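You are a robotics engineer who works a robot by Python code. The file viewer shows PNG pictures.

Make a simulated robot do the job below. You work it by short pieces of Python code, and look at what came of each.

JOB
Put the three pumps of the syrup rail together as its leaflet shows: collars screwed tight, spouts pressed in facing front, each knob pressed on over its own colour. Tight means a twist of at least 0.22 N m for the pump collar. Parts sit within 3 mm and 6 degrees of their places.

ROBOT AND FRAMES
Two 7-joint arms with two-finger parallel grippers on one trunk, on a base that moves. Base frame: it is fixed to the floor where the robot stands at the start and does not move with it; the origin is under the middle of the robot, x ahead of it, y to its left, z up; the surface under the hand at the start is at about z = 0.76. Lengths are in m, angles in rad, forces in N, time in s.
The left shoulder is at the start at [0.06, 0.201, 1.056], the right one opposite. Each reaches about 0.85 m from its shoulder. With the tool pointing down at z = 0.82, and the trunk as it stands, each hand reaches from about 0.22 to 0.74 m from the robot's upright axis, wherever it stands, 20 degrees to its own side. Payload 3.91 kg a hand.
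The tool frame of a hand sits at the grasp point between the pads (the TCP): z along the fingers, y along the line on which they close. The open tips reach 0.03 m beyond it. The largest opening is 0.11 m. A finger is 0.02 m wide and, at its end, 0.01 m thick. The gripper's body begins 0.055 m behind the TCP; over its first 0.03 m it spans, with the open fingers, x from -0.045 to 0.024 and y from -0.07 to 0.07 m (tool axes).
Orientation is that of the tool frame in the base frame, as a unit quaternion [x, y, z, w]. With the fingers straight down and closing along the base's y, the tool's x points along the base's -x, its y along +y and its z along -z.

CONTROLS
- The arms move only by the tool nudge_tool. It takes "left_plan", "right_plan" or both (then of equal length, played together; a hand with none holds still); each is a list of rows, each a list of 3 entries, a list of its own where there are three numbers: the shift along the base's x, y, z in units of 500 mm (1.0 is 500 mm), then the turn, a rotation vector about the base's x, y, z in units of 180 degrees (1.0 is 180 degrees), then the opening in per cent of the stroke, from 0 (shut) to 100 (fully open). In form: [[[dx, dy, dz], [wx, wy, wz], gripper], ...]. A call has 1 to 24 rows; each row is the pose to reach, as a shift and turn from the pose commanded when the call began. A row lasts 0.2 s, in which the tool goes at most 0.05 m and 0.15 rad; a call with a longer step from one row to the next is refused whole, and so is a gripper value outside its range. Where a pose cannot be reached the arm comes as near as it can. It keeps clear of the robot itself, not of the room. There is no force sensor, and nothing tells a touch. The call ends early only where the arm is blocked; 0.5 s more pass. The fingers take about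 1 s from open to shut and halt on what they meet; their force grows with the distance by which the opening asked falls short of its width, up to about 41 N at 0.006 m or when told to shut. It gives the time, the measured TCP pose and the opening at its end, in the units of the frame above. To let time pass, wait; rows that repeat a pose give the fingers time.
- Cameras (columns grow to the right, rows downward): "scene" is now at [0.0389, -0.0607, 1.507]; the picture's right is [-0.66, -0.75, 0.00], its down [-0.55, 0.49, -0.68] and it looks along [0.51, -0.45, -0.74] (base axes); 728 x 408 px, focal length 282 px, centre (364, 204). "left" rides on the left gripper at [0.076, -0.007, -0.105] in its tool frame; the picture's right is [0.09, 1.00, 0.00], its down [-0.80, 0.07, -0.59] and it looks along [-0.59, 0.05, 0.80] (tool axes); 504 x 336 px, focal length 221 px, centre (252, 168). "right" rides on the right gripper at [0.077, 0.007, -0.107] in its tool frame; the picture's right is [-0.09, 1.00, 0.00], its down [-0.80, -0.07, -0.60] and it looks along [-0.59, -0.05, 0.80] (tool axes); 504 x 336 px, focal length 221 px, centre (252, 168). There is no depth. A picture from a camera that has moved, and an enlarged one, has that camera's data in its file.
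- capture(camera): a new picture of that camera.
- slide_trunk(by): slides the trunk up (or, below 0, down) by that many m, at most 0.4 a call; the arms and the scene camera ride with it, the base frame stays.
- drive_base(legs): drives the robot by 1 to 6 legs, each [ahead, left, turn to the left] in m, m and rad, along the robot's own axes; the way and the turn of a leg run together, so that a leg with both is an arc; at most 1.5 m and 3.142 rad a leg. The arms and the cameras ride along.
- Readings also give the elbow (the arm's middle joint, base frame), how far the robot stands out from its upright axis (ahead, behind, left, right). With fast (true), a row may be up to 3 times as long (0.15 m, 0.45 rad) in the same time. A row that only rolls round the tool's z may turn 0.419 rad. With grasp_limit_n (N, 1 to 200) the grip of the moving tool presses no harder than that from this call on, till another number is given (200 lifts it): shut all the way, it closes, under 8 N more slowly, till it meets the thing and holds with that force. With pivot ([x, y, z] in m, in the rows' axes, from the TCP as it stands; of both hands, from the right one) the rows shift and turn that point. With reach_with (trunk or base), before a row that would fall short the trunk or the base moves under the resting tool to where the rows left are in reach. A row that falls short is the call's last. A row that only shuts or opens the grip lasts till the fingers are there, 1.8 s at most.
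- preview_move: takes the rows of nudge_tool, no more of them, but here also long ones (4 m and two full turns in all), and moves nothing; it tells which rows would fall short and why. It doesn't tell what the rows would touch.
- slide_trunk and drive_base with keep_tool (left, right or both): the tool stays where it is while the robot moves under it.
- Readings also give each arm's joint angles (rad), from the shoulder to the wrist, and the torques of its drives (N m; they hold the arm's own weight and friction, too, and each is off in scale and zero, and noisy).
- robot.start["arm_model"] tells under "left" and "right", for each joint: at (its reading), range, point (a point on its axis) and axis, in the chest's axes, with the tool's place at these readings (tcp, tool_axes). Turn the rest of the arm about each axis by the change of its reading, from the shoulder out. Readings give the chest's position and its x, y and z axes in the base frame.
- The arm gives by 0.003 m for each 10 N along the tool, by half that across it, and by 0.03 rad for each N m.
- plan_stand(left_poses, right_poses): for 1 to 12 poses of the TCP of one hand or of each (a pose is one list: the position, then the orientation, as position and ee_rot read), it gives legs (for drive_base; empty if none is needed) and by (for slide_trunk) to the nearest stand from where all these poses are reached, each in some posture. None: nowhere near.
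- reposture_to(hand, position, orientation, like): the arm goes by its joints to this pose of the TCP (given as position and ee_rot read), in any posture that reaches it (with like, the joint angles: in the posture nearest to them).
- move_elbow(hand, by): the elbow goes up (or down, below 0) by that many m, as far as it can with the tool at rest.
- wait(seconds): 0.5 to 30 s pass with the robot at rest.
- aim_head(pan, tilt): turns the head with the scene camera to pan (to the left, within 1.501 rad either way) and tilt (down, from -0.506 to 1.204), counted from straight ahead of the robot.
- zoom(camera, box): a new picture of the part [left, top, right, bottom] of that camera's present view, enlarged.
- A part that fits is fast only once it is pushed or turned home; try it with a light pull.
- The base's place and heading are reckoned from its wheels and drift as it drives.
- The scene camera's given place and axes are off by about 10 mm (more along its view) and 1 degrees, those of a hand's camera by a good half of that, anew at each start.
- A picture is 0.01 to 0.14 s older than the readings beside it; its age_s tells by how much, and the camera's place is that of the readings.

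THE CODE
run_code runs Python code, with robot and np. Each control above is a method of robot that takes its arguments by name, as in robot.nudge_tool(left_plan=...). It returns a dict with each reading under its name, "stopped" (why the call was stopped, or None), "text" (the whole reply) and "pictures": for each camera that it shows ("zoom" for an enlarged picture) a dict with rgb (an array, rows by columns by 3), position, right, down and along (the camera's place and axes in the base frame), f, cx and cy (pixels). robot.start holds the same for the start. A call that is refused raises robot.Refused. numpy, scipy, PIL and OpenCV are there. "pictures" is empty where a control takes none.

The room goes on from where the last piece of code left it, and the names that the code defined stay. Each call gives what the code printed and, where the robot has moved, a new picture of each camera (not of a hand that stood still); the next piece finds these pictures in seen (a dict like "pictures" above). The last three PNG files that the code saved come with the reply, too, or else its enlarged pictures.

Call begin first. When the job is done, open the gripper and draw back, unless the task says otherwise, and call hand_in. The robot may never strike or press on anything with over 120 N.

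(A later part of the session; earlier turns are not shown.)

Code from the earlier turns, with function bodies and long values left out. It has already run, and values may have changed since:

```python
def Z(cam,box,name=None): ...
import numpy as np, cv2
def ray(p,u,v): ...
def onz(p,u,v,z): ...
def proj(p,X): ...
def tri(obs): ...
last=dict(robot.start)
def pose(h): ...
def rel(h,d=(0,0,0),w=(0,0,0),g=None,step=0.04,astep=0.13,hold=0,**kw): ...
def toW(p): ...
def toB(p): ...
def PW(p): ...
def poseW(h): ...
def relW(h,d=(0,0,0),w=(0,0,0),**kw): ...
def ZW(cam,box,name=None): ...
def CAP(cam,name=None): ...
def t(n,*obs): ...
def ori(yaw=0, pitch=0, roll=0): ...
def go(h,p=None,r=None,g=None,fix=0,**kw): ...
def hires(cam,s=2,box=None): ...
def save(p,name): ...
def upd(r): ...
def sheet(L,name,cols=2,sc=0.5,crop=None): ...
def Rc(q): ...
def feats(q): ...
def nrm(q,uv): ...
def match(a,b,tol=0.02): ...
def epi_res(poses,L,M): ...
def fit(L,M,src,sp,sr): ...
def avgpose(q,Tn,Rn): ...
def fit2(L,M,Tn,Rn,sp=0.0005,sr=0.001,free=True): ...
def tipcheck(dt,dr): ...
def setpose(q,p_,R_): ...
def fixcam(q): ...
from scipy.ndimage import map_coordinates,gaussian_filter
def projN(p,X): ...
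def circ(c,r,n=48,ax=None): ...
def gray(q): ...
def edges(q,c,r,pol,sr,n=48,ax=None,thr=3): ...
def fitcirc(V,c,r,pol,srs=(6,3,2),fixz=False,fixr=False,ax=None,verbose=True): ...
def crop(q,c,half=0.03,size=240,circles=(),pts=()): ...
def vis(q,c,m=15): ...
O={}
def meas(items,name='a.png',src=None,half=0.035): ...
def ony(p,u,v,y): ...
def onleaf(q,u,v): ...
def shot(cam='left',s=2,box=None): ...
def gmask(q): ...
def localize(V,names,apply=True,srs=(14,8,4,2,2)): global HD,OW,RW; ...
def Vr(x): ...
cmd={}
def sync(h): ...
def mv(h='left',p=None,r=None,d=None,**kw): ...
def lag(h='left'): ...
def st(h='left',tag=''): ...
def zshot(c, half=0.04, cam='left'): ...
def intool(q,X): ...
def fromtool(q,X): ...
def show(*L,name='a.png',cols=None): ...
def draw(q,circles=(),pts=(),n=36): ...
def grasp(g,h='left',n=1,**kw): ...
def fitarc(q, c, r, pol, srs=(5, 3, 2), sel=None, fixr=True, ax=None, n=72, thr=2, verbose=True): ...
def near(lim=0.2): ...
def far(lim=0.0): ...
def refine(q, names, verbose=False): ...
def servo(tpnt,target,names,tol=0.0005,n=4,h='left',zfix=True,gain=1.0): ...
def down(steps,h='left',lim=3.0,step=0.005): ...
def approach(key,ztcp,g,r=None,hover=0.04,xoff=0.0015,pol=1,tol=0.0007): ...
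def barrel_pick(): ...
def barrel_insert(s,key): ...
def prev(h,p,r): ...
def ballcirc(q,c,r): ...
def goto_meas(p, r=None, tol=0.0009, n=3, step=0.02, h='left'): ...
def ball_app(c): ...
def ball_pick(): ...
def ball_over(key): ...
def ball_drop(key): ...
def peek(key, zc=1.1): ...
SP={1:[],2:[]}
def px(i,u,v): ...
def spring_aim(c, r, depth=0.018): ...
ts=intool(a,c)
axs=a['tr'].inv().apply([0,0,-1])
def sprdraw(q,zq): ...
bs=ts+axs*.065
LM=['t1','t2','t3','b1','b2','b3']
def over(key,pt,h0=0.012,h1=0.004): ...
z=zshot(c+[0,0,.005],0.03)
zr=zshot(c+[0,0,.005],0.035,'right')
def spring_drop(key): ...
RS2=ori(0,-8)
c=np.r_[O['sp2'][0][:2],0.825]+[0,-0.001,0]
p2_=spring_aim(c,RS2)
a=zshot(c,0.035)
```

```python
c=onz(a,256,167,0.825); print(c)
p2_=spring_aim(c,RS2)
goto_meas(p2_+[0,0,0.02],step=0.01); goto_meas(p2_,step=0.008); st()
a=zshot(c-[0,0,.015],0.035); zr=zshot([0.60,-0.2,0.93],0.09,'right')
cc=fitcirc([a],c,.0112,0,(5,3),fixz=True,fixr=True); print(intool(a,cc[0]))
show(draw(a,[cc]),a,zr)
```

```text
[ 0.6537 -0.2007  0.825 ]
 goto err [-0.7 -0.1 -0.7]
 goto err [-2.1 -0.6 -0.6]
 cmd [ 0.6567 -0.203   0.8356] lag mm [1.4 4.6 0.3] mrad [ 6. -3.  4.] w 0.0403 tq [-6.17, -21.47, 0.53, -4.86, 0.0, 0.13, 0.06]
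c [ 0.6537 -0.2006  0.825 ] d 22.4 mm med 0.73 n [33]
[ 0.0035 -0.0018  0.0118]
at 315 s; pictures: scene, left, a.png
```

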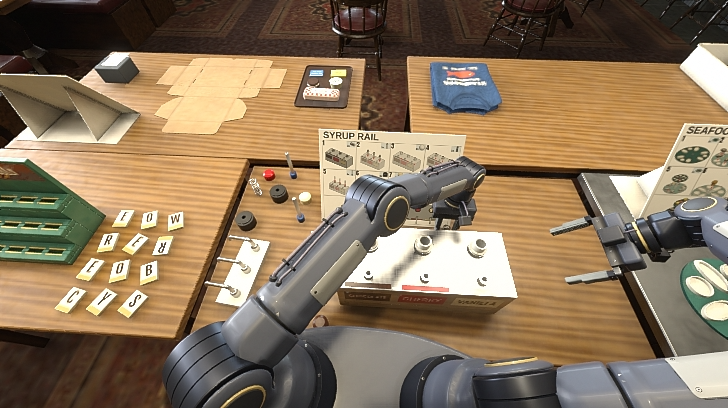

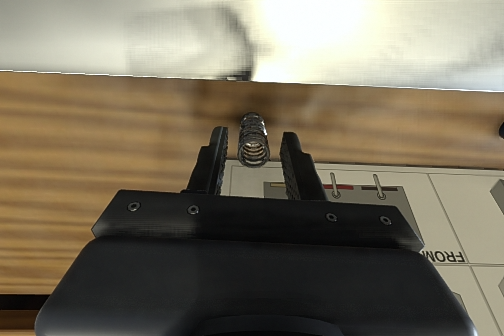

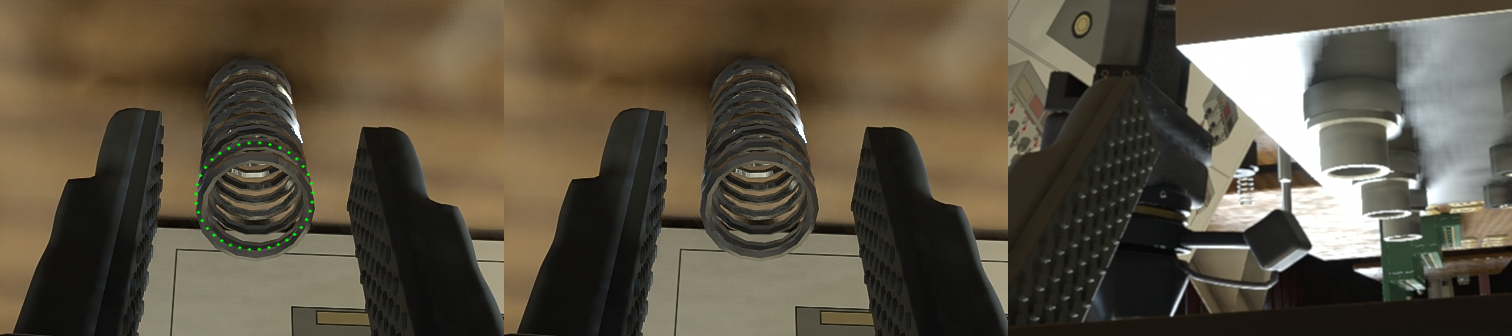

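```python
def spring_pick(a,u,v,lift=0.17):
    global ts,axs,bs
    c=onz(a,u,v,0.825); e=intool(a,c); print(e)
    mv('left',d=cmd['left'][1].apply([0,e[1]+0.0006,0]),hold=1)
    grasp(24); grasp(0,grasp_limit_n=6); grasp(0,grasp_limit_n=12); st()
    mv('left',d=[0,0,0.02],step=0.008); mv('left',d=[0,0,lift],step=0.03,hold=1); st()
    ts=e.copy(); ts[1]=-0.0006; axs=a['tr'].inv().apply([0,0,-1]); bs=ts+axs*.065
    p,r=poseW('left'); z=zshot(p+r.apply(ts+axs*0.025),0.04)
    return draw(z,[(fromtool(z,ts),.0111),(fromtool(z,bs),.0111)])
im=spring_pick(a,256,205)
assert 0.02<last['left_grip_width']<0.024
mv('left',d=[0,0,0.025])
z,zr=over('b2',bs); show(im,draw(z,[O['b2'],(fromtool(z,bs),.011)]),z,zr,cols=2)
```

```text
[ 0.002  -0.0014  0.0116]
 cmd [ 0.6567 -0.2037  0.8356] lag mm [1.3 3.8 1.3] mrad [ 7. -0.  2.] w 0.0209 tq [-6.42, -21.52, 0.55, -4.76, 0.04, 0.1, 0.05]
 cmd [ 0.6567 -0.2037  1.0256] lag mm [2.4 5.5 0.7] mrad [ 7. -0.  2.] w 0.0208 tq [-6.07, -20.7, 0.42, -5.44, -0.01, 0.05, 0.07]
  refine ['t1', 't2', 't3', 'b1', 'b3'] [-0.3  0.2 -0.2  0.2  0.3 -1.2]
 servo err mm [-0.2  1.4 -7.4] tilt mrad [ 1. -0.  3.]
  refine ['t1', 't2', 't3', 'b1', 'b3'] [ 0.3  0.1 -0.3  0.1 -0.2 -1.7]
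 servo err mm [ 1.6 -0.5 -1.1] tilt mrad [ 2. -1.  3.]
  refine ['t1', 't2', 't3', 'b1', 'b3'] [-0.1 -0.   0.8 -0.3  0.1 -1. ]
 servo err mm [ 0.5  0.1 -1. ] tilt mrad [ 2. -1.  3.]
 cmd [ 0.5406 -0.1139  1.026 ] lag mm [1.3 2.  0.5] mrad [ 1. -2.  4.] w 0.0208 tq [-4.92, -15.33, 1.72, -4.68, 0.02, 0.02, 0.05]
at 326 s; pictures: scene, left, a.png
```

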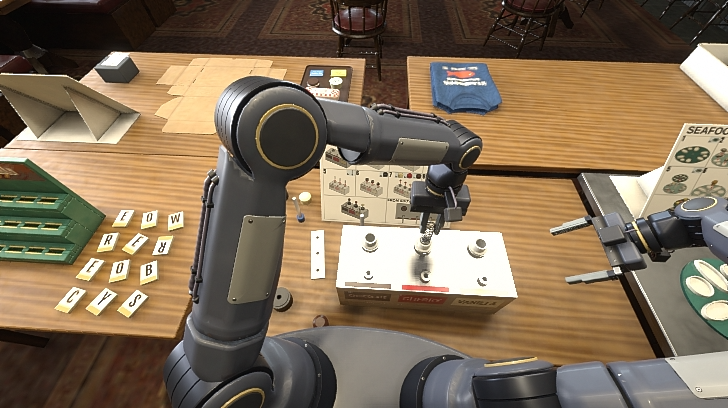

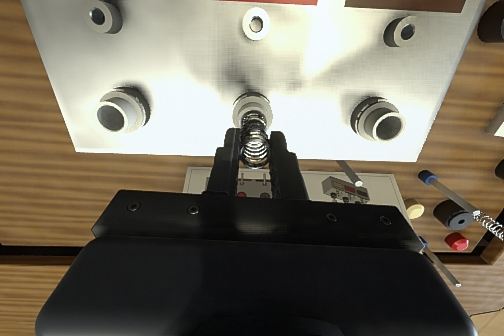

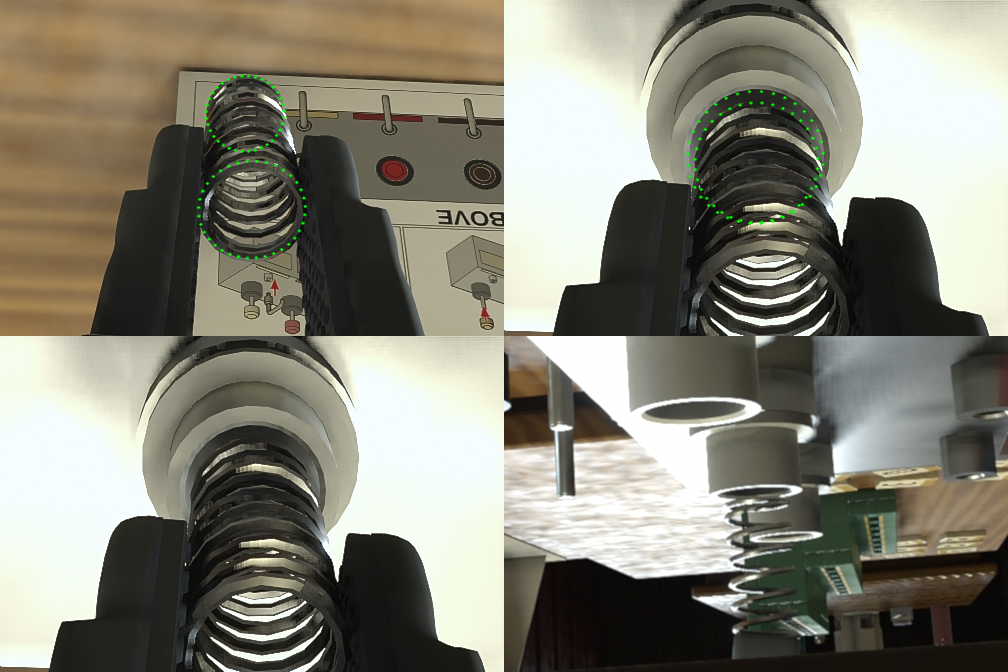

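```python
ok=down([0.008,0.012,0.025],lim=3)
c=O['b2'][0]; z=zshot(c+[0,0,.005],0.03); zr=zshot(c+[0,0,.005],0.035,'right'); show(draw(z,[(fromtool(z,ts),.011)]),zr)
```

```text
cmd [ 0.5406 -0.1139  1.018 ] lag mm [1.1 2.1 1. ] mrad [-1. -2.  4.] w 0.0208 tq [-4.97, -15.82, 1.87, -4.34, 0.05, 0.11, 0.05]
 cmd [ 0.5406 -0.1139  1.006 ] lag mm [0.8 1.8 0.9] mrad [-1. -2.  4.] w 0.0208 tq [-4.87, -15.22, 1.49, -4.4, -0.01, 0.05, 0.03]
 cmd [ 0.5406 -0.1139  0.981 ] lag mm [-0.5  1.5  0.6] mrad [ 1. -2.  4.] w 0.0208 tq [-5.23, -15.6, 1.54, -4.5, 0.02, 0.13, 0.07]
at 329 s; pictures: scene, left, a.png
```

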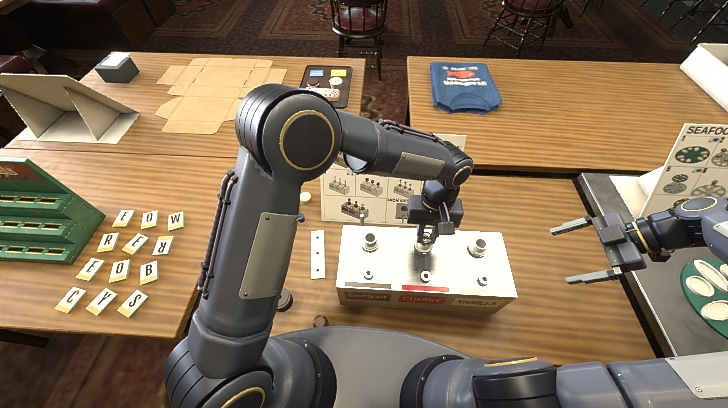

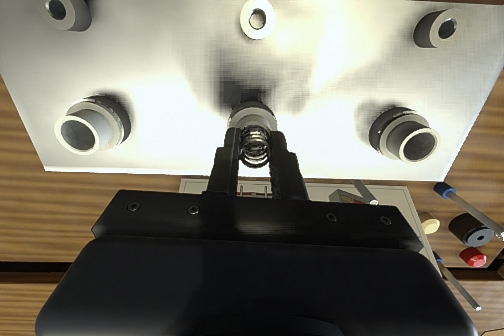

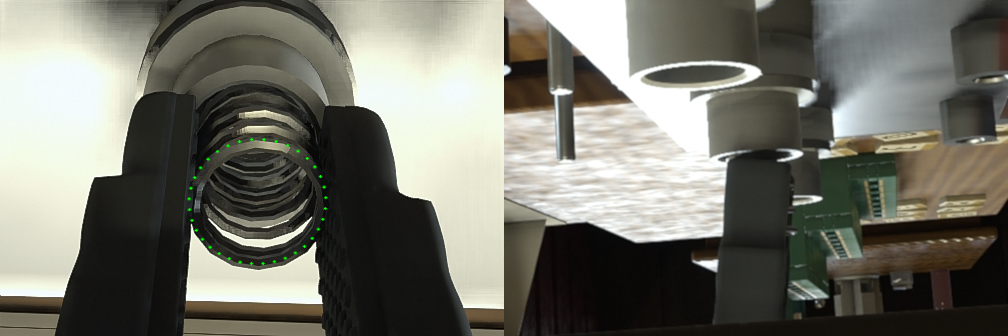

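```python
spring_drop('b2')
mv('left',[0.58,0.20,1.05],ori(0)); c3=np.array([0.767,0.452,0.825]); SP[3]=[]
for p_,r_ in (([0.70,0.42,0.98],ori(0,0)),([0.76,0.45,0.95],ori(-60,0)),([0.76,0.45,0.95],ori(40,0))):
    mv('left',p_,r_,hold=1); SP[3].append(zshot(c3-[0,0,.02],0.05))
show(*[draw(q,pts=[c3]) for q in SP[3]])
```

```text
at 343 s; pictures: scene, left, b.png, a.png
```

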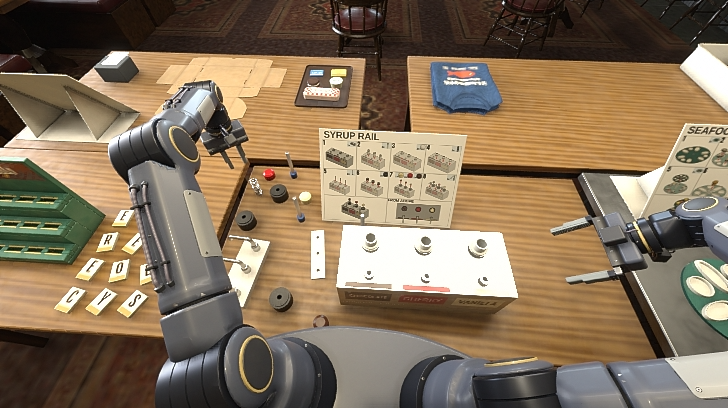

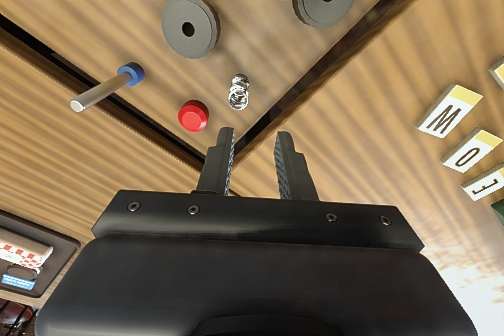

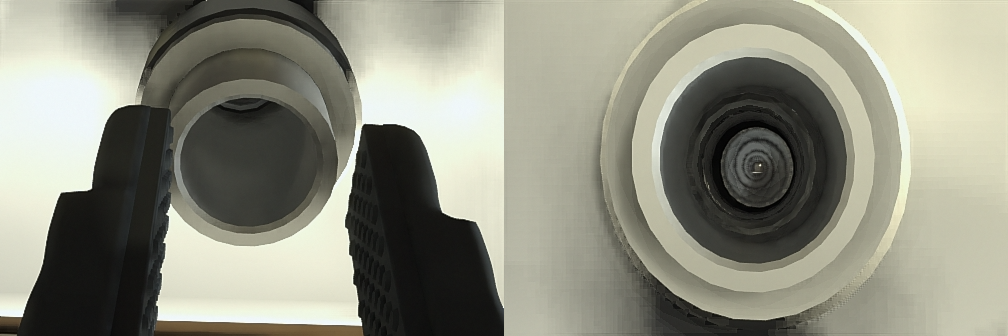

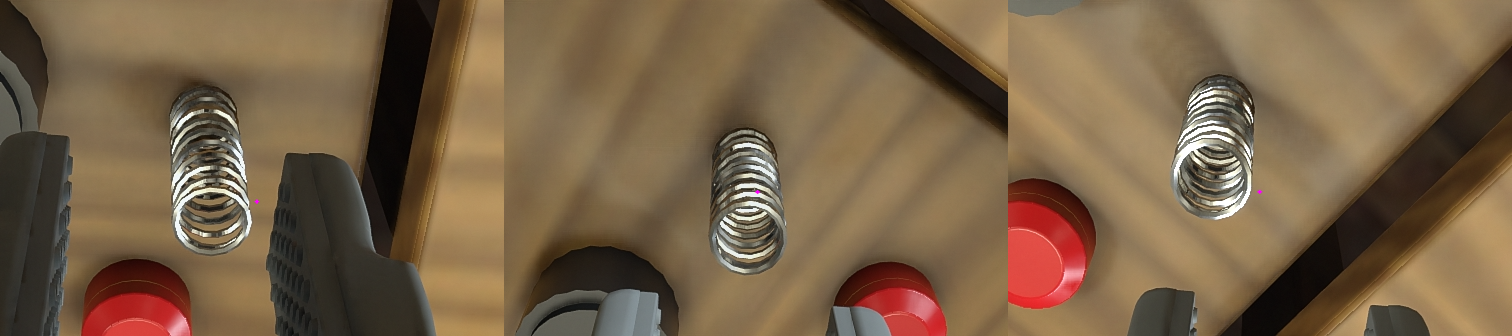

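```python
c,e=tri([(SP[3][0],212,222),(SP[3][1],749-504,239),(SP[3][2],1212-1008,179)]); print(c,e); c[2]=0.825
p3_=spring_aim(c,ori(0)); prev('left',p3_,ori(0))
mv('left',[p3_[0],p3_[1],0.95],ori(0),g=36)
goto_meas(p3_+[0,0,0.03]); goto_meas(p3_,step=0.008); st()
a=zshot(c-[0,0,.015],0.035); show(draw(a,[(c,.0111),(c-[0,0,.065],.0111)]),a)
```

```text
[0.773  0.4398 0.8272] [0.4, 0.5, 0.2]
[0.7745 0.4404 0.837 ] every row is in reach
 goto err [-0.4  0.2 -1.9]
 goto err [-0.  -0.6  0.2]
 cmd [0.7733 0.4386 0.8364] lag mm [0.4 3.1 0.1] mrad [-1.  4.  3.] w 0.0397 tq [-7.15, -21.66, 0.45, -4.72, -0.11, -0.08, 0.01]
at 349 s; pictures: scene, left, a.png
```

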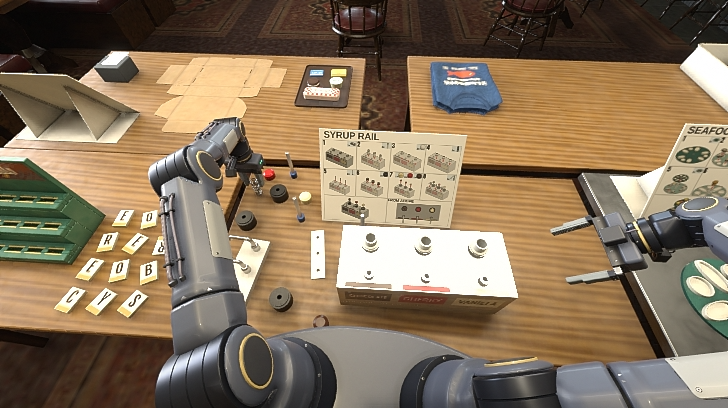

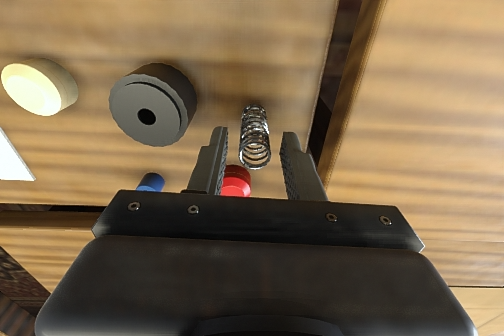

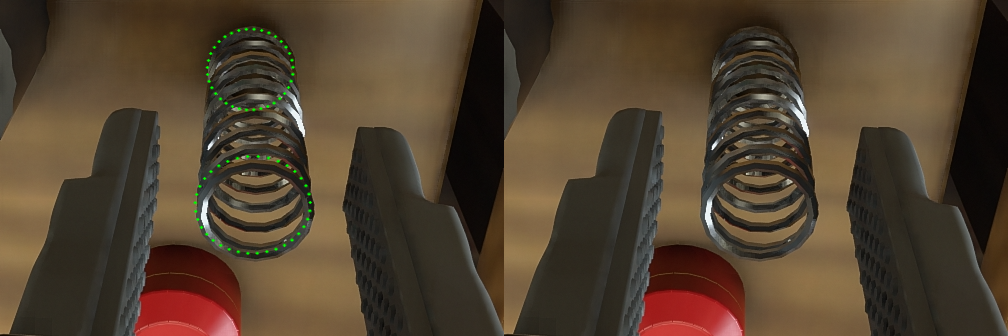

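```python
im=spring_pick(a,255.5,206,lift=0.15)
assert 0.02<last['left_grip_width']<0.024
mv('left',[0.60,0.25,1.07]); mv('left',[0.55,-0.2,1.07])
z,zr=over('b3',bs); show(im,draw(z,[O['b3'],(fromtool(z,bs),.011)]),z,zr,cols=2)
```

```text
[ 0.0017 -0.0007  0.0118]
 cmd [0.7733 0.4385 0.8364] lag mm [0.8 3.1 0.5] mrad [3. 5. 4.] w 0.0213 tq [-7.38, -19.65, 0.3, -4.3, -0.11, -0.02, 0.08]
 cmd [0.7733 0.4385 1.0064] lag mm [ 3.2  4.1 -1.2] mrad [3. 5. 4.] w 0.0212 tq [-7.58, -20.0, 0.45, -5.81, -0.14, 0.1, 0.09]
  refine ['t2', 'b2'] [-0.3  0.8  0.8  1.1 -0.   0.5]
 servo err mm [ 0.9 -1.3 -8.2] tilt mrad [ 0. -1.  3.]
  refine ['t2', 'b2'] [-0.   0.6  0.8  0.9 -0.2  0.3]
 servo err mm [-0.1 -0.4 -2.4] tilt mrad [-0. -1.  4.]
  refine ['t2', 'b2'] [-0.3  0.1  0.8  0.5 -0.   0.5]
 servo err mm [-0.1 -0.2 -0.9] tilt mrad [-0. -1.  3.]
 cmd [ 0.5461 -0.2513  1.0262] lag mm [0.6 3.7 0.6] mrad [-2. -0.  1.] w 0.0212 tq [-4.57, -18.71, 1.17, -4.92, -0.13, -0.11, 0.09]
at 364 s; pictures: scene, left, a.png
```

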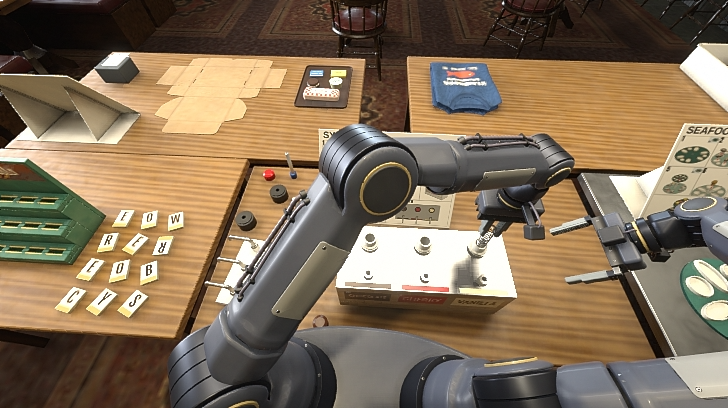

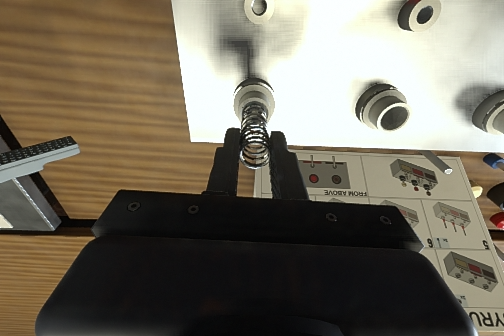

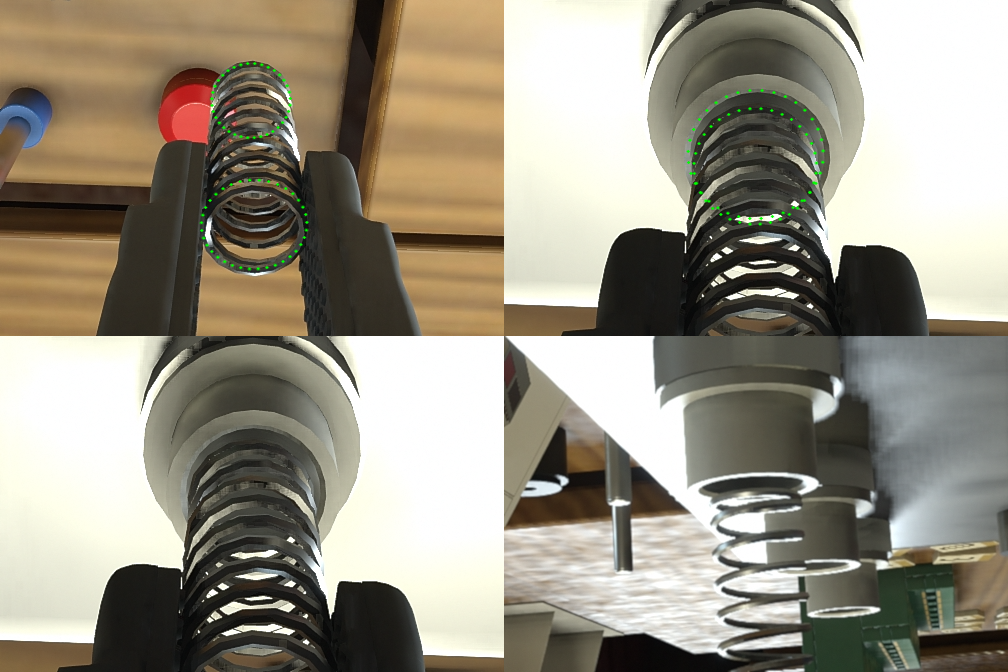

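```python
mv('left',d=[0.0003,0,0])
ok=down([0.008,0.012,0.026],lim=3)
c=O['b3'][0]; z=zshot(c+[0,0,.005],0.03); zr=zshot(c+[0,0,.005],0.035,'right'); show(draw(z,[(fromtool(z,ts),.011)]),zr)
```

```text
cmd [ 0.5464 -0.2513  1.0182] lag mm [ 0.3  2.8 -0.3] mrad [-2. -0.  1.] w 0.0212 tq [-5.18, -18.77, 1.38, -4.96, -0.11, -0.1, 0.1]
 cmd [ 0.5464 -0.2513  1.0062] lag mm [0.2 2.6 0.4] mrad [0. 0. 1.] w 0.021 tq [-4.57, -18.84, 1.28, -5.23, -0.07, -0.1, 0.03]
 cmd [ 0.5464 -0.2513  0.9802] lag mm [1.1 3.8 0.6] mrad [-2. -0.  1.] w 0.021 tq [-4.66, -19.83, 1.45, -4.84, -0.14, -0.09, 0.08]
at 368 s; pictures: scene, left, a.png
```

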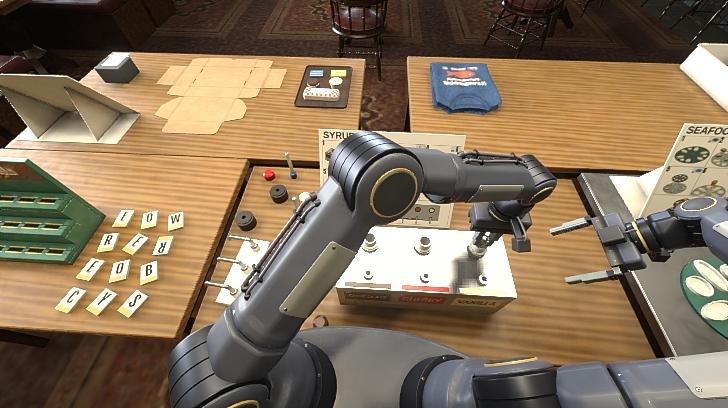

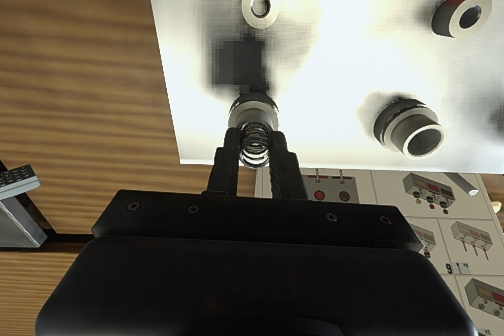

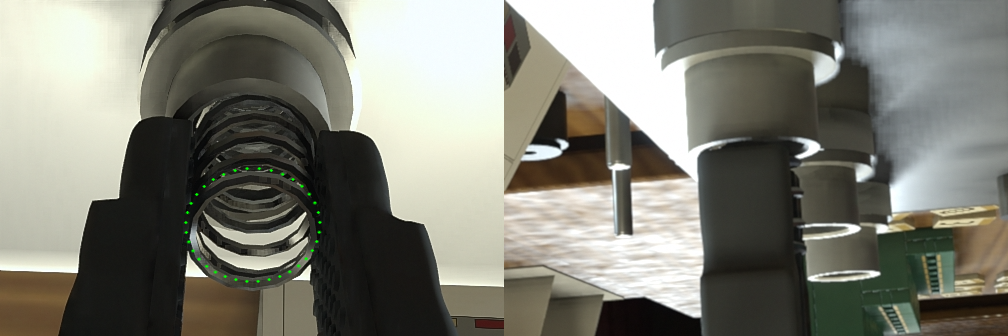

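```python
spring_drop('b3')
mv('left',[0.62,0.0,1.04],ori(0))
def rod_app(key,r,depth=0.03):
    c=O[key][0].copy(); c[2]=0.8812
    def aim(c): return np.array([c[0],c[1],c[2]-depth/2])-r.apply([0.0015,-0.0006,0.03-depth/2])
    p=aim(c); mv('left',[p[0],p[1],max(cmd['left'][0][2],0.97)],r,g=30)
    goto_meas(p+[0,0,0.05],step=0.03)
    a=zshot(c,0.025); cc=fitcirc([a],c,0.0049,-1,(10,6,3),fixz=True,fixr=True); p=aim(cc[0])
    goto_meas(p,step=0.012); st()
    b=zshot(cc[0]-[0,0,.04],0.06); z=zshot(cc[0],0.025); c2=fitcirc([z],cc[0],0.0049,-1,(10,6,3),fixz=True,fixr=True); print(intool(z,c2[0]))
    show(draw(a,[cc]),draw(b,[c2,(np.r_[c2[0][:2],.76],.0118)]),draw(z,[c2]))
    return z,c2[0]
za,ca=rod_app('pl1',ori(0))
```

```text
goto err [ 0.3  0.7 -1.4]
c [0.6377 0.0538 0.8812] d 9.8 mm med 0.84 n [38]
 goto err [-0.1  0.9 -0.9]
 cmd [0.6383 0.0525 0.8813] lag mm [0.9 1.4 1.2] mrad [ 3. -3.  1.] w 0.033 tq [-6.26, -16.19, 1.68, -3.28, -0.06, 0.0, 0.05]
c [0.6377 0.0537 0.8812] d 9.8 mm med 0.55 n [24]
[0.0017 0.0002 0.0009]
at 379 s; pictures: scene, left, b.png, a.png
```

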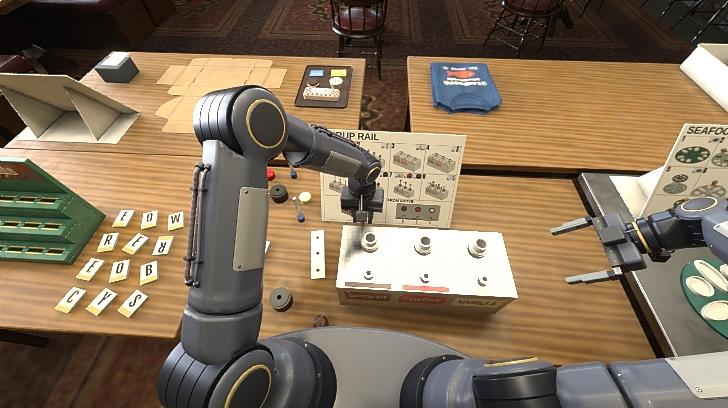

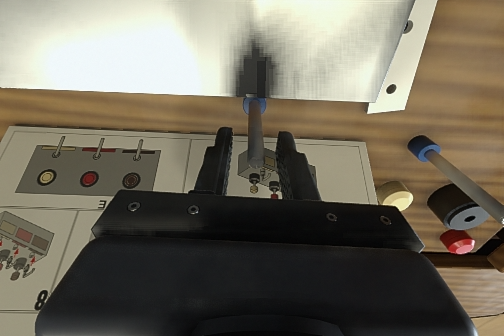

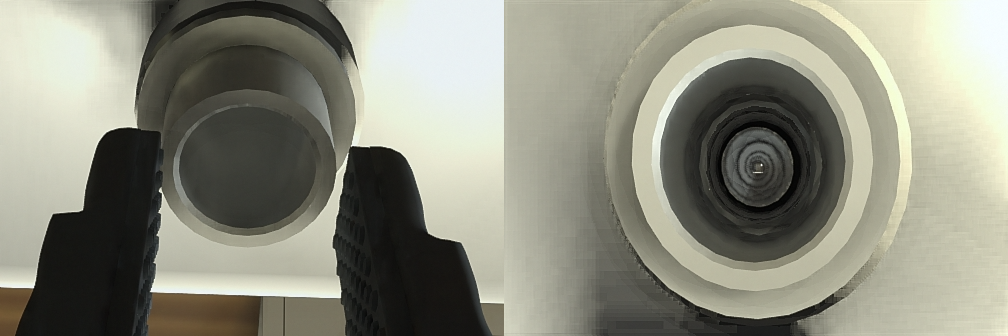

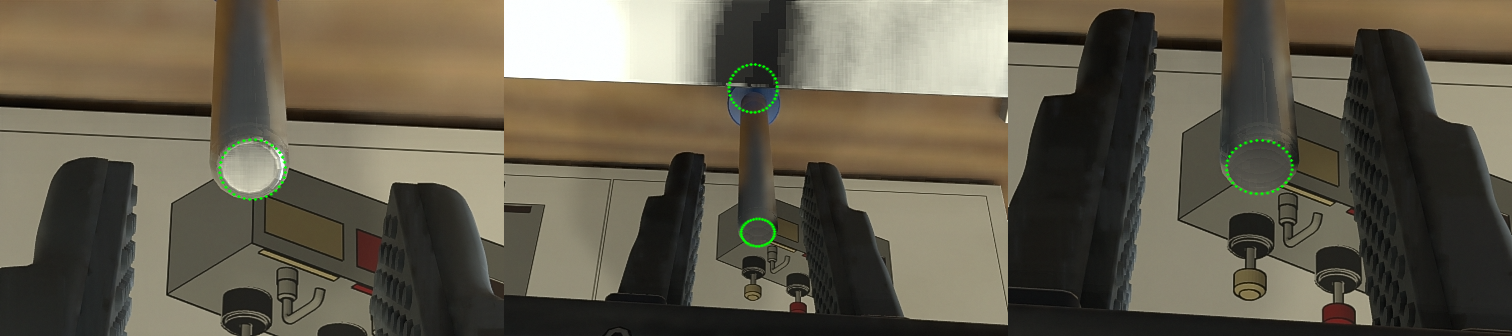

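```python
def blue(q):
    o=dict(q); im=q['rgb'].astype(float); o['g']=gaussian_filter(300*(im[...,2]-im[...,0])/(im[...,2]+im[...,0]+20),0.8); return o
def rod_pick(za,ca,lift=0.19):
    global ts,axs,bs
    e=intool(za,ca)
    mv('left',d=cmd['left'][1].apply([0,e[1]+0.0006,0]),hold=1)
    grasp(14); grasp(0,grasp_limit_n=6); grasp(0,grasp_limit_n=20); st()
    mv('left',d=[0,0,0.02],step=0.008); mv('left',d=[0,0,lift],step=0.03,hold=1); st()
    ts=e.copy(); ts[1]=-0.0006; axs=za['tr'].inv().apply([0,0,-1]); bs=ts+axs*.1212
def rod_meas():
    global bs
    p,r=poseW('left'); z=zshot(p+r.apply(bs-axs*0.012),0.025)
    b=fitarc(blue(z),fromtool(z,bs-axs*0.001),0.0118,-1,(10,5,3),near(0.0),fixr=False)
    nb=intool(z,b[0])+axs*0.001; print('bs',bs,'->',nb); bs=nb
    return draw(z,[b]),z
rod_pick(za,ca)
show(*rod_meas())
```

```text
cmd [0.6383 0.0533 0.8813] lag mm [0.8 1.8 1.8] mrad [-1.  4. -1.] w 0.0111 tq [-5.83, -16.68, 1.7, -2.87, -0.15, -0.08, 0.05]
 cmd [0.6383 0.0533 1.0913] lag mm [1.2 3.8 1.8] mrad [-1.  4. -1.] w 0.0111 tq [-5.73, -14.27, 1.96, -5.06, -0.09, 0.02, 0.09]
  arc c [0.6367 0.0561 0.9717] d 24.6 med 0.22 n 29
bs [ 0.002  -0.0008  0.1221] -> [ 0.0022 -0.0008  0.1221]
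at 386 s; pictures: scene, left, a.png
```

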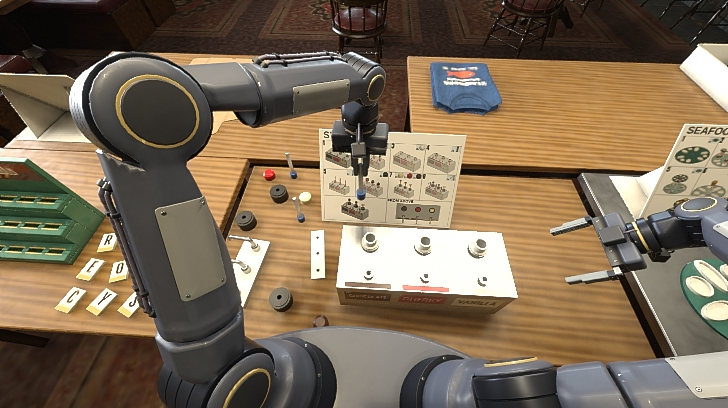

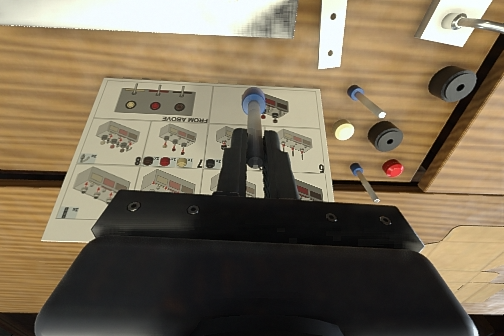

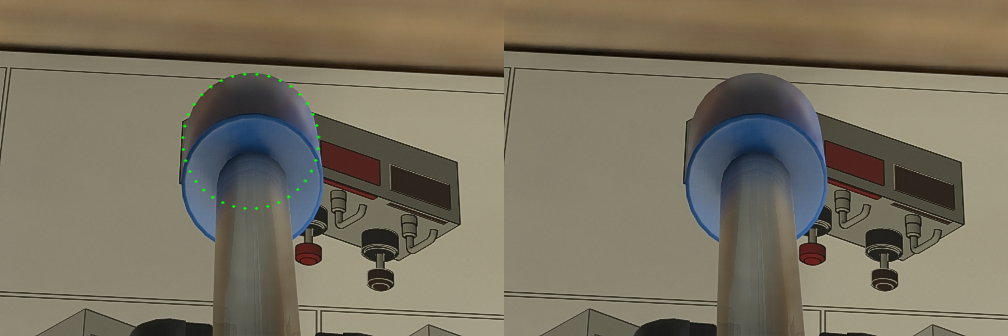

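```python
z,zr=over('b1',bs); show(draw(z,[O['b1'],(fromtool(z,bs),.0118)]),z,zr)
```

```text
refine ['b2', 'b3'] [ 0.6 -0.5  0.4 -0.5 -0.7 -0.2]
 servo err mm [ 0.8  3.  -6.9] tilt mrad [-0.  2.  1.]
  refine ['b2'] [ 0.8 -0.7  0.7 -1.  -1.1  0.2]
 servo err mm [ 0.4  0.3 -0.7] tilt mrad [-1.  3.  1.]
 cmd [0.5348 0.0205 1.0719] lag mm [-1.1  1.4  0.9] mrad [-1.  4. -1.] w 0.0111 tq [-3.99, -10.93, 1.51, -4.51, -0.13, -0.08, 0.03]
at 389 s; pictures: scene, left, a.png
```

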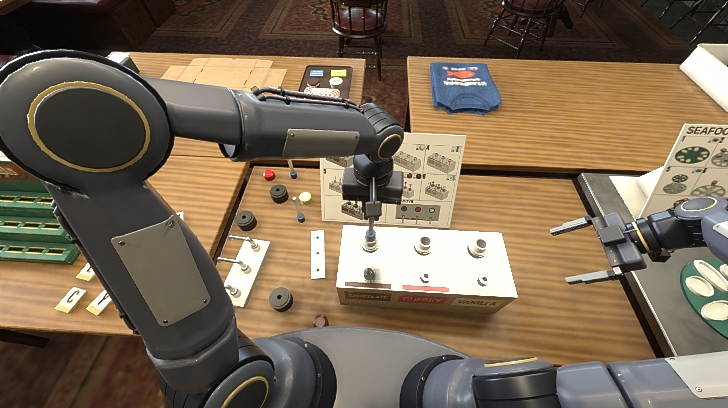

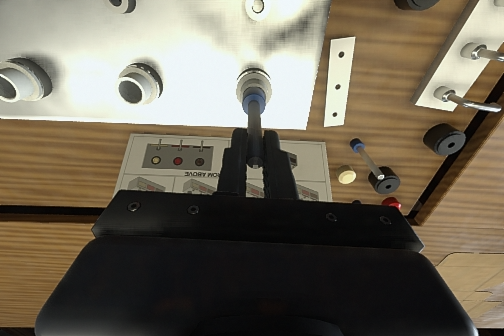

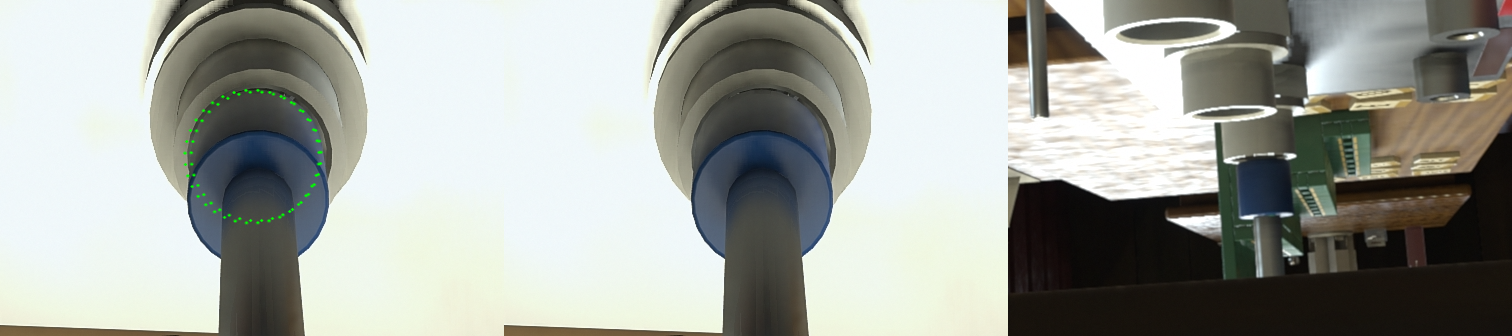

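```python
def own(key,pt,h1=0.004,n=5,tol=0.0005,rr=0.016,pol=-1):
    c=O[key][0]
    for i in range(n):
        z=zshot(c+[0,0,.005],0.03); b=fitarc(z,c,rr,pol,(9,5,3),near(0.25),verbose=False)
        e=b[0]+[0,0,h1]-fromtool(z,pt); print(' own err',np.round(e*1000,1),'rim vs map',np.round((b[0]-c)*1000,1))
        if np.linalg.norm(e[:2])<tol or i==n-1: break
        if abs(e[2])<0.0015: e[2]=0
        mv('left',d=e*0.9,hold=1)
    return draw(z,[b]),z,zshot(c+[0,0,.005],0.035,'right')
show(*own('b1',bs))
```

```text
own err [1.3 0.8 0. ] rim vs map [-0.1  1.4  0. ]
 own err [-0.8 -0.2 -0.3] rim vs map [-0.1  0.6  0. ]
 own err [ 0.6 -0.1  0.5] rim vs map [0.7 1.  0. ]
 own err [-0.5 -1.1 -0.6] rim vs map [0.1 0.7 0. ]
 own err [-0.3  0.1 -0.4] rim vs map [ 0.5 -0.1  0. ]
at 391 s; pictures: scene, a.png
```

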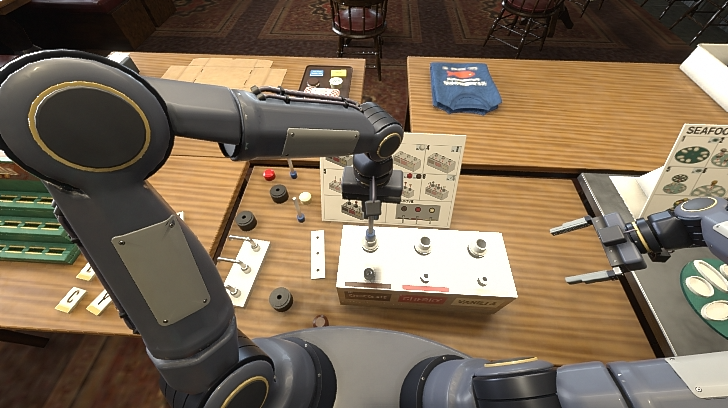

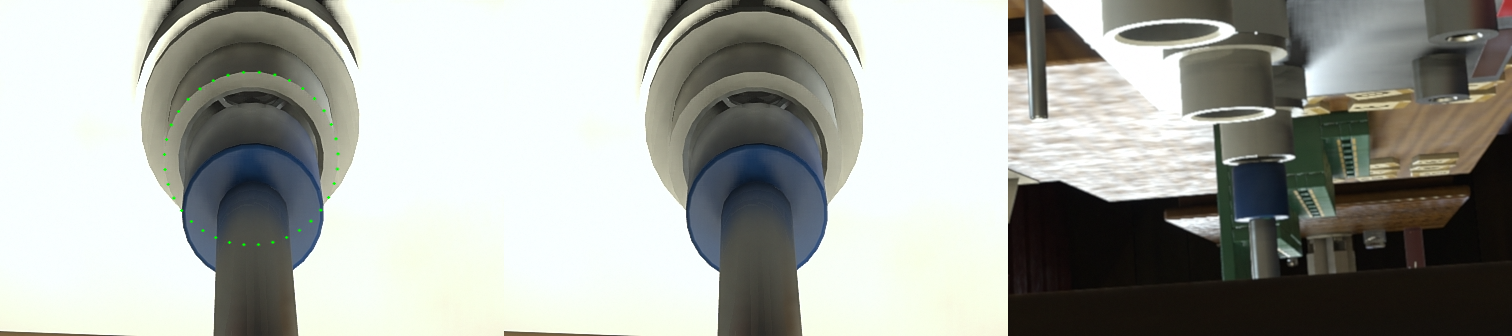

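```python
ok=down([0.007,0.008,0.02,0.012,0.004,0.003],lim=2.6)
c=O['b1'][0]; z=zshot(c+[0,0,.03],0.05); zr=zshot(c+[0,0,.02],0.05,'right'); show(draw(z,[(fromtool(z,ts),.005)]),zr)
```

```text
cmd [0.5354 0.02   1.0649] lag mm [ 0.7  2.  -0.3] mrad [1. 4. 1.] w 0.0111 tq [-4.19, -10.54, 1.62, -4.83, -0.12, -0.09, 0.05]
 cmd [0.5354 0.02   1.0569] lag mm [1.4 2.2 1.2] mrad [-0.  2.  1.] w 0.0111 tq [-4.54, -10.31, 1.54, -4.45, -0.13, -0.1, 0.08]
 cmd [0.5354 0.02   1.0369] lag mm [1.8 3.2 0.7] mrad [1. 2. 4.] w 0.0111 tq [-4.49, -12.17, 1.05, -4.85, -0.53, -0.29, 0.08]
 cmd [0.5354 0.02   1.0249] lag mm [0.3 2.4 1.7] mrad [ 0. -2.  1.] w 0.0111 tq [-4.66, -11.69, 1.37, -4.16, -0.36, -0.12, 0.09]
 cmd [0.5354 0.02   1.0209] lag mm [ 0.2  1.4 -0.2] mrad [ 3. -3.  1.] w 0.0111 tq [-4.78, -11.58, 1.57, -3.89, -0.17, -0.08, 0.09]
 cmd [0.5354 0.02   1.0179] lag mm [0.5 3.1 1.3] mrad [2. 0. 3.] w 0.0111 tq [-4.07, -11.42, 1.9, -4.79, -0.24, -0.06, 0.01]
at 396 s; pictures: scene, left, a.png
```

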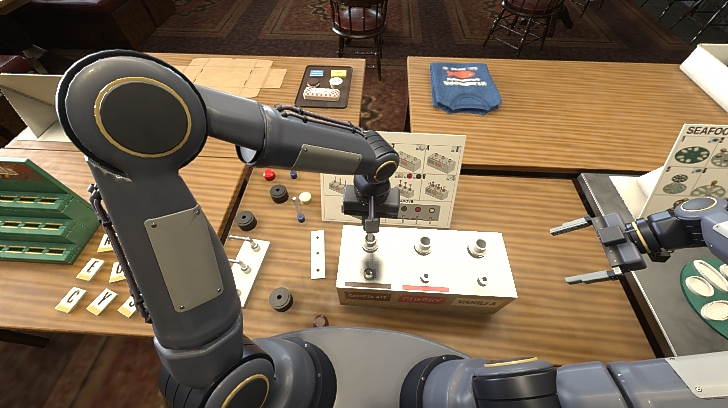

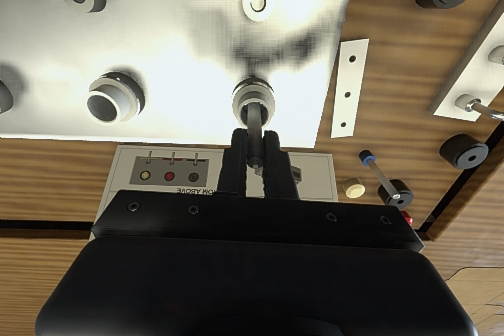

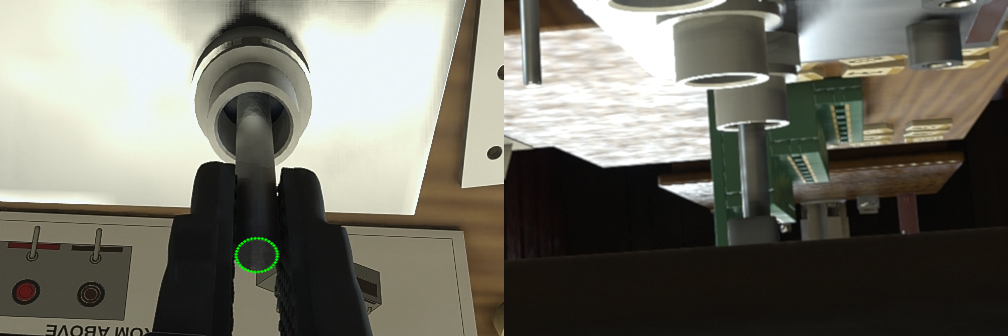

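```python
down([0.003],lim=2.6)
grasp(30); upd(robot.wait(seconds=0.6))
z0=zshot(c+[0,0,.06],0.03)
mv('left',d=[0,0,0.05],step=0.02)
z1=zshot(c+[0,0,.07],0.025)
mv('left',[c[0]+0.0,c[1]+0.02,1.075],ori(-70),hold=1)
z2=zshot(c+[0,0,.07],0.025)
show(*[draw(q,pts=[c+[0,0,.07]]) for q in (z0,z1,z2)])
```

```text
cmd [0.5354 0.02   1.0149] lag mm [1.4 3.1 0.3] mrad [2. 0. 3.] w 0.0111 tq [-3.94, -11.44, 1.77, -4.98, -0.33, -0.2, 0.01]
at 401 s; pictures: scene, left, a.png
```

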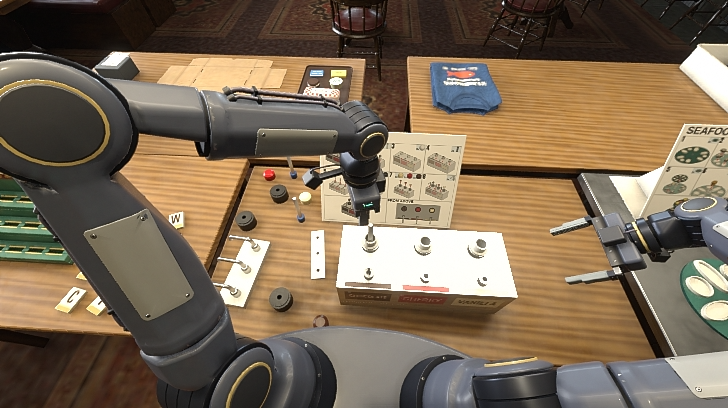

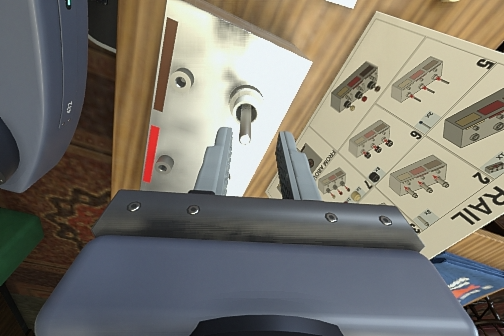

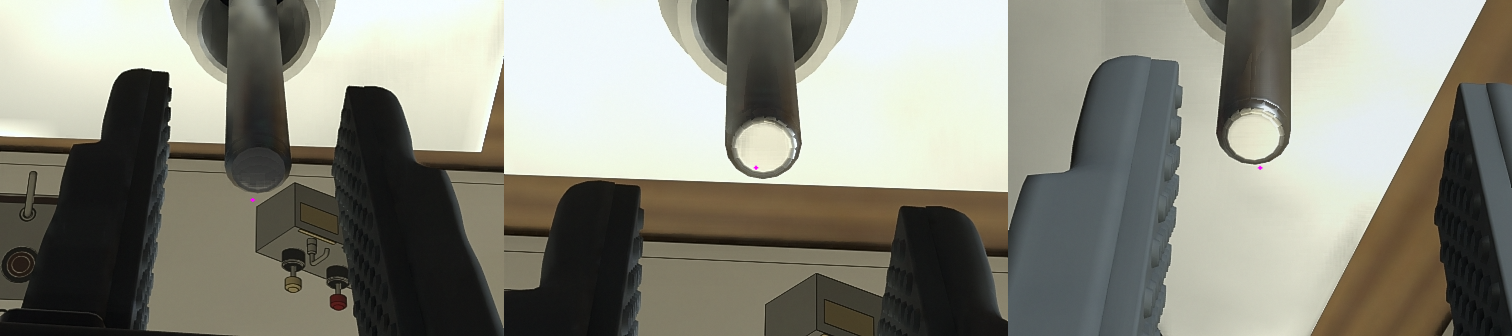

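```python
r1,e=tri([(z0,258,169),(z1,764-504,148),(z2,1254-1008,135)]); print(r1,e)
mv('left',[0.62,0.2,1.08],ori(0))
za,ca=rod_app('pl2',ori(0))
```

```text
[0.5319 0.022  1.0085] [0.6, 1.0, 0.5]
 goto err [ 0.  -0.2 -0.8]
c [0.6776 0.2627 0.8812] d 9.8 mm med 0.59 n [28]
 goto err [ 0.2  0.5 -0.5]
 cmd [0.679  0.2618 0.8805] lag mm [-0.6  1.4  0.8] mrad [-1. -2.  7.] w 0.0333 tq [-5.97, -16.83, 1.65, -3.34, -0.11, -0.06, 0.02]
c [0.6779 0.262  0.8812] d 9.8 mm med 0.62 n [24]
[ 0.001  -0.0009  0.0005]
at 409 s; pictures: scene, left, a.png
```

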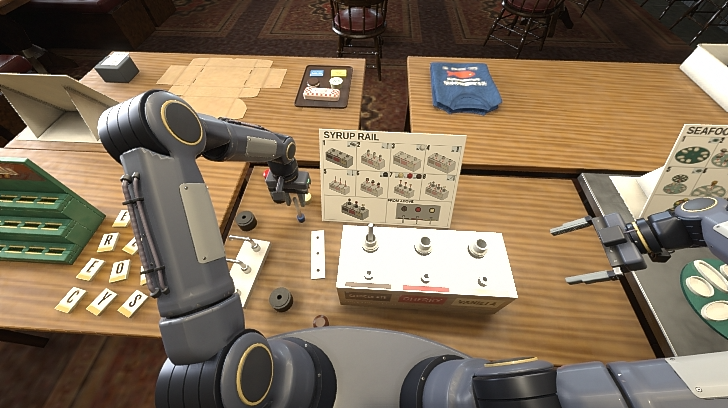

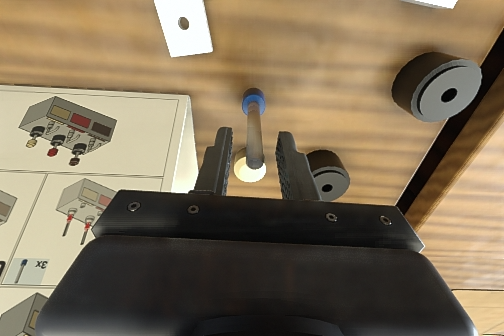

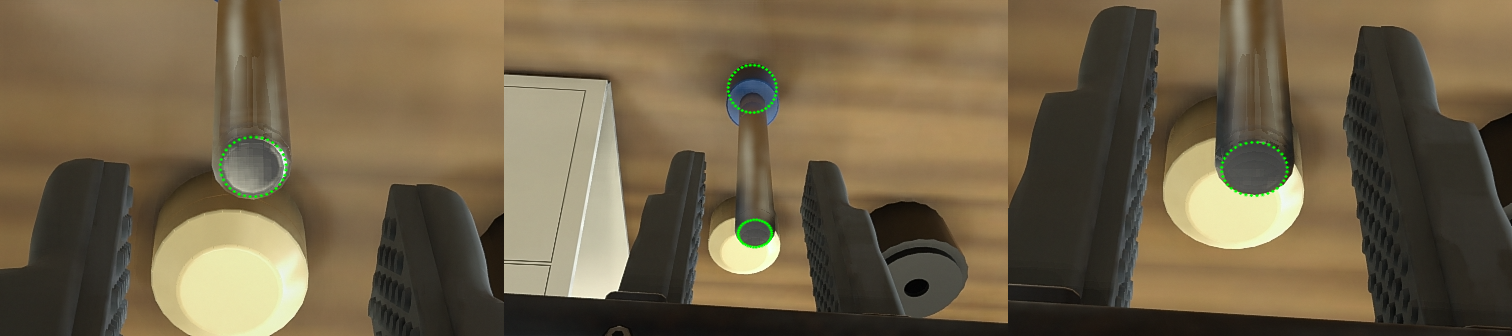

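```python
rod_pick(za,ca,lift=0.10)
im,_=rod_meas()
mv('left',d=[0,0,0.09]); mv('left',[0.62,0.10,1.095]); mv('left',[0.62,-0.113,1.095])
def over2(key,pt,h0=0.012,h1=0.004,**kw):
    c=O[key][0]; r=cmd['left'][1]; l=lag()[0]/1000
    p=c-r.apply(pt)-l
    mv('left',[p[0],p[1],max(cmd['left'][0][2],p[2]+h0)]); mv('left',p+[0,0,h0],step=0.02,hold=1)
    return own(key,pt,h1,**kw)
show(im,*over2('b2',bs),cols=2); st()
```

```text
cmd [0.679  0.2615 0.8805] lag mm [0.  1.6 1.4] mrad [ 6. -1.  6.] w 0.0114 tq [-5.72, -16.05, 1.4, -3.67, -0.11, 0.14, -0.01]
 cmd [0.679  0.2615 1.0005] lag mm [2.9 0.8 2.7] mrad [ 6. -1.  6.] w 0.0114 tq [-5.9, -14.9, 1.9, -4.53, -0.12, -0.1, 0.11]
  arc c [0.6801 0.2623 0.8821] d 24.0 med 0.46 n 36
bs [ 0.0011 -0.0005  0.1217] -> [ 0.002  -0.0005  0.1217]
 own err [-1.4  3.7 -7.1] rim vs map [0.8 0.4 0. ]
 own err [-0.1  0.1  0.4] rim vs map [-0.4  0.   0. ]
 cmd [ 0.5393 -0.1155  1.0727] lag mm [ 0.3  2.5 -1.3] mrad [2. 0. 6.] w 0.0114 tq [-4.42, -14.92, 1.76, -4.98, -0.11, -0.03, 0.02]
at 421 s; pictures: scene, left, a.png
```

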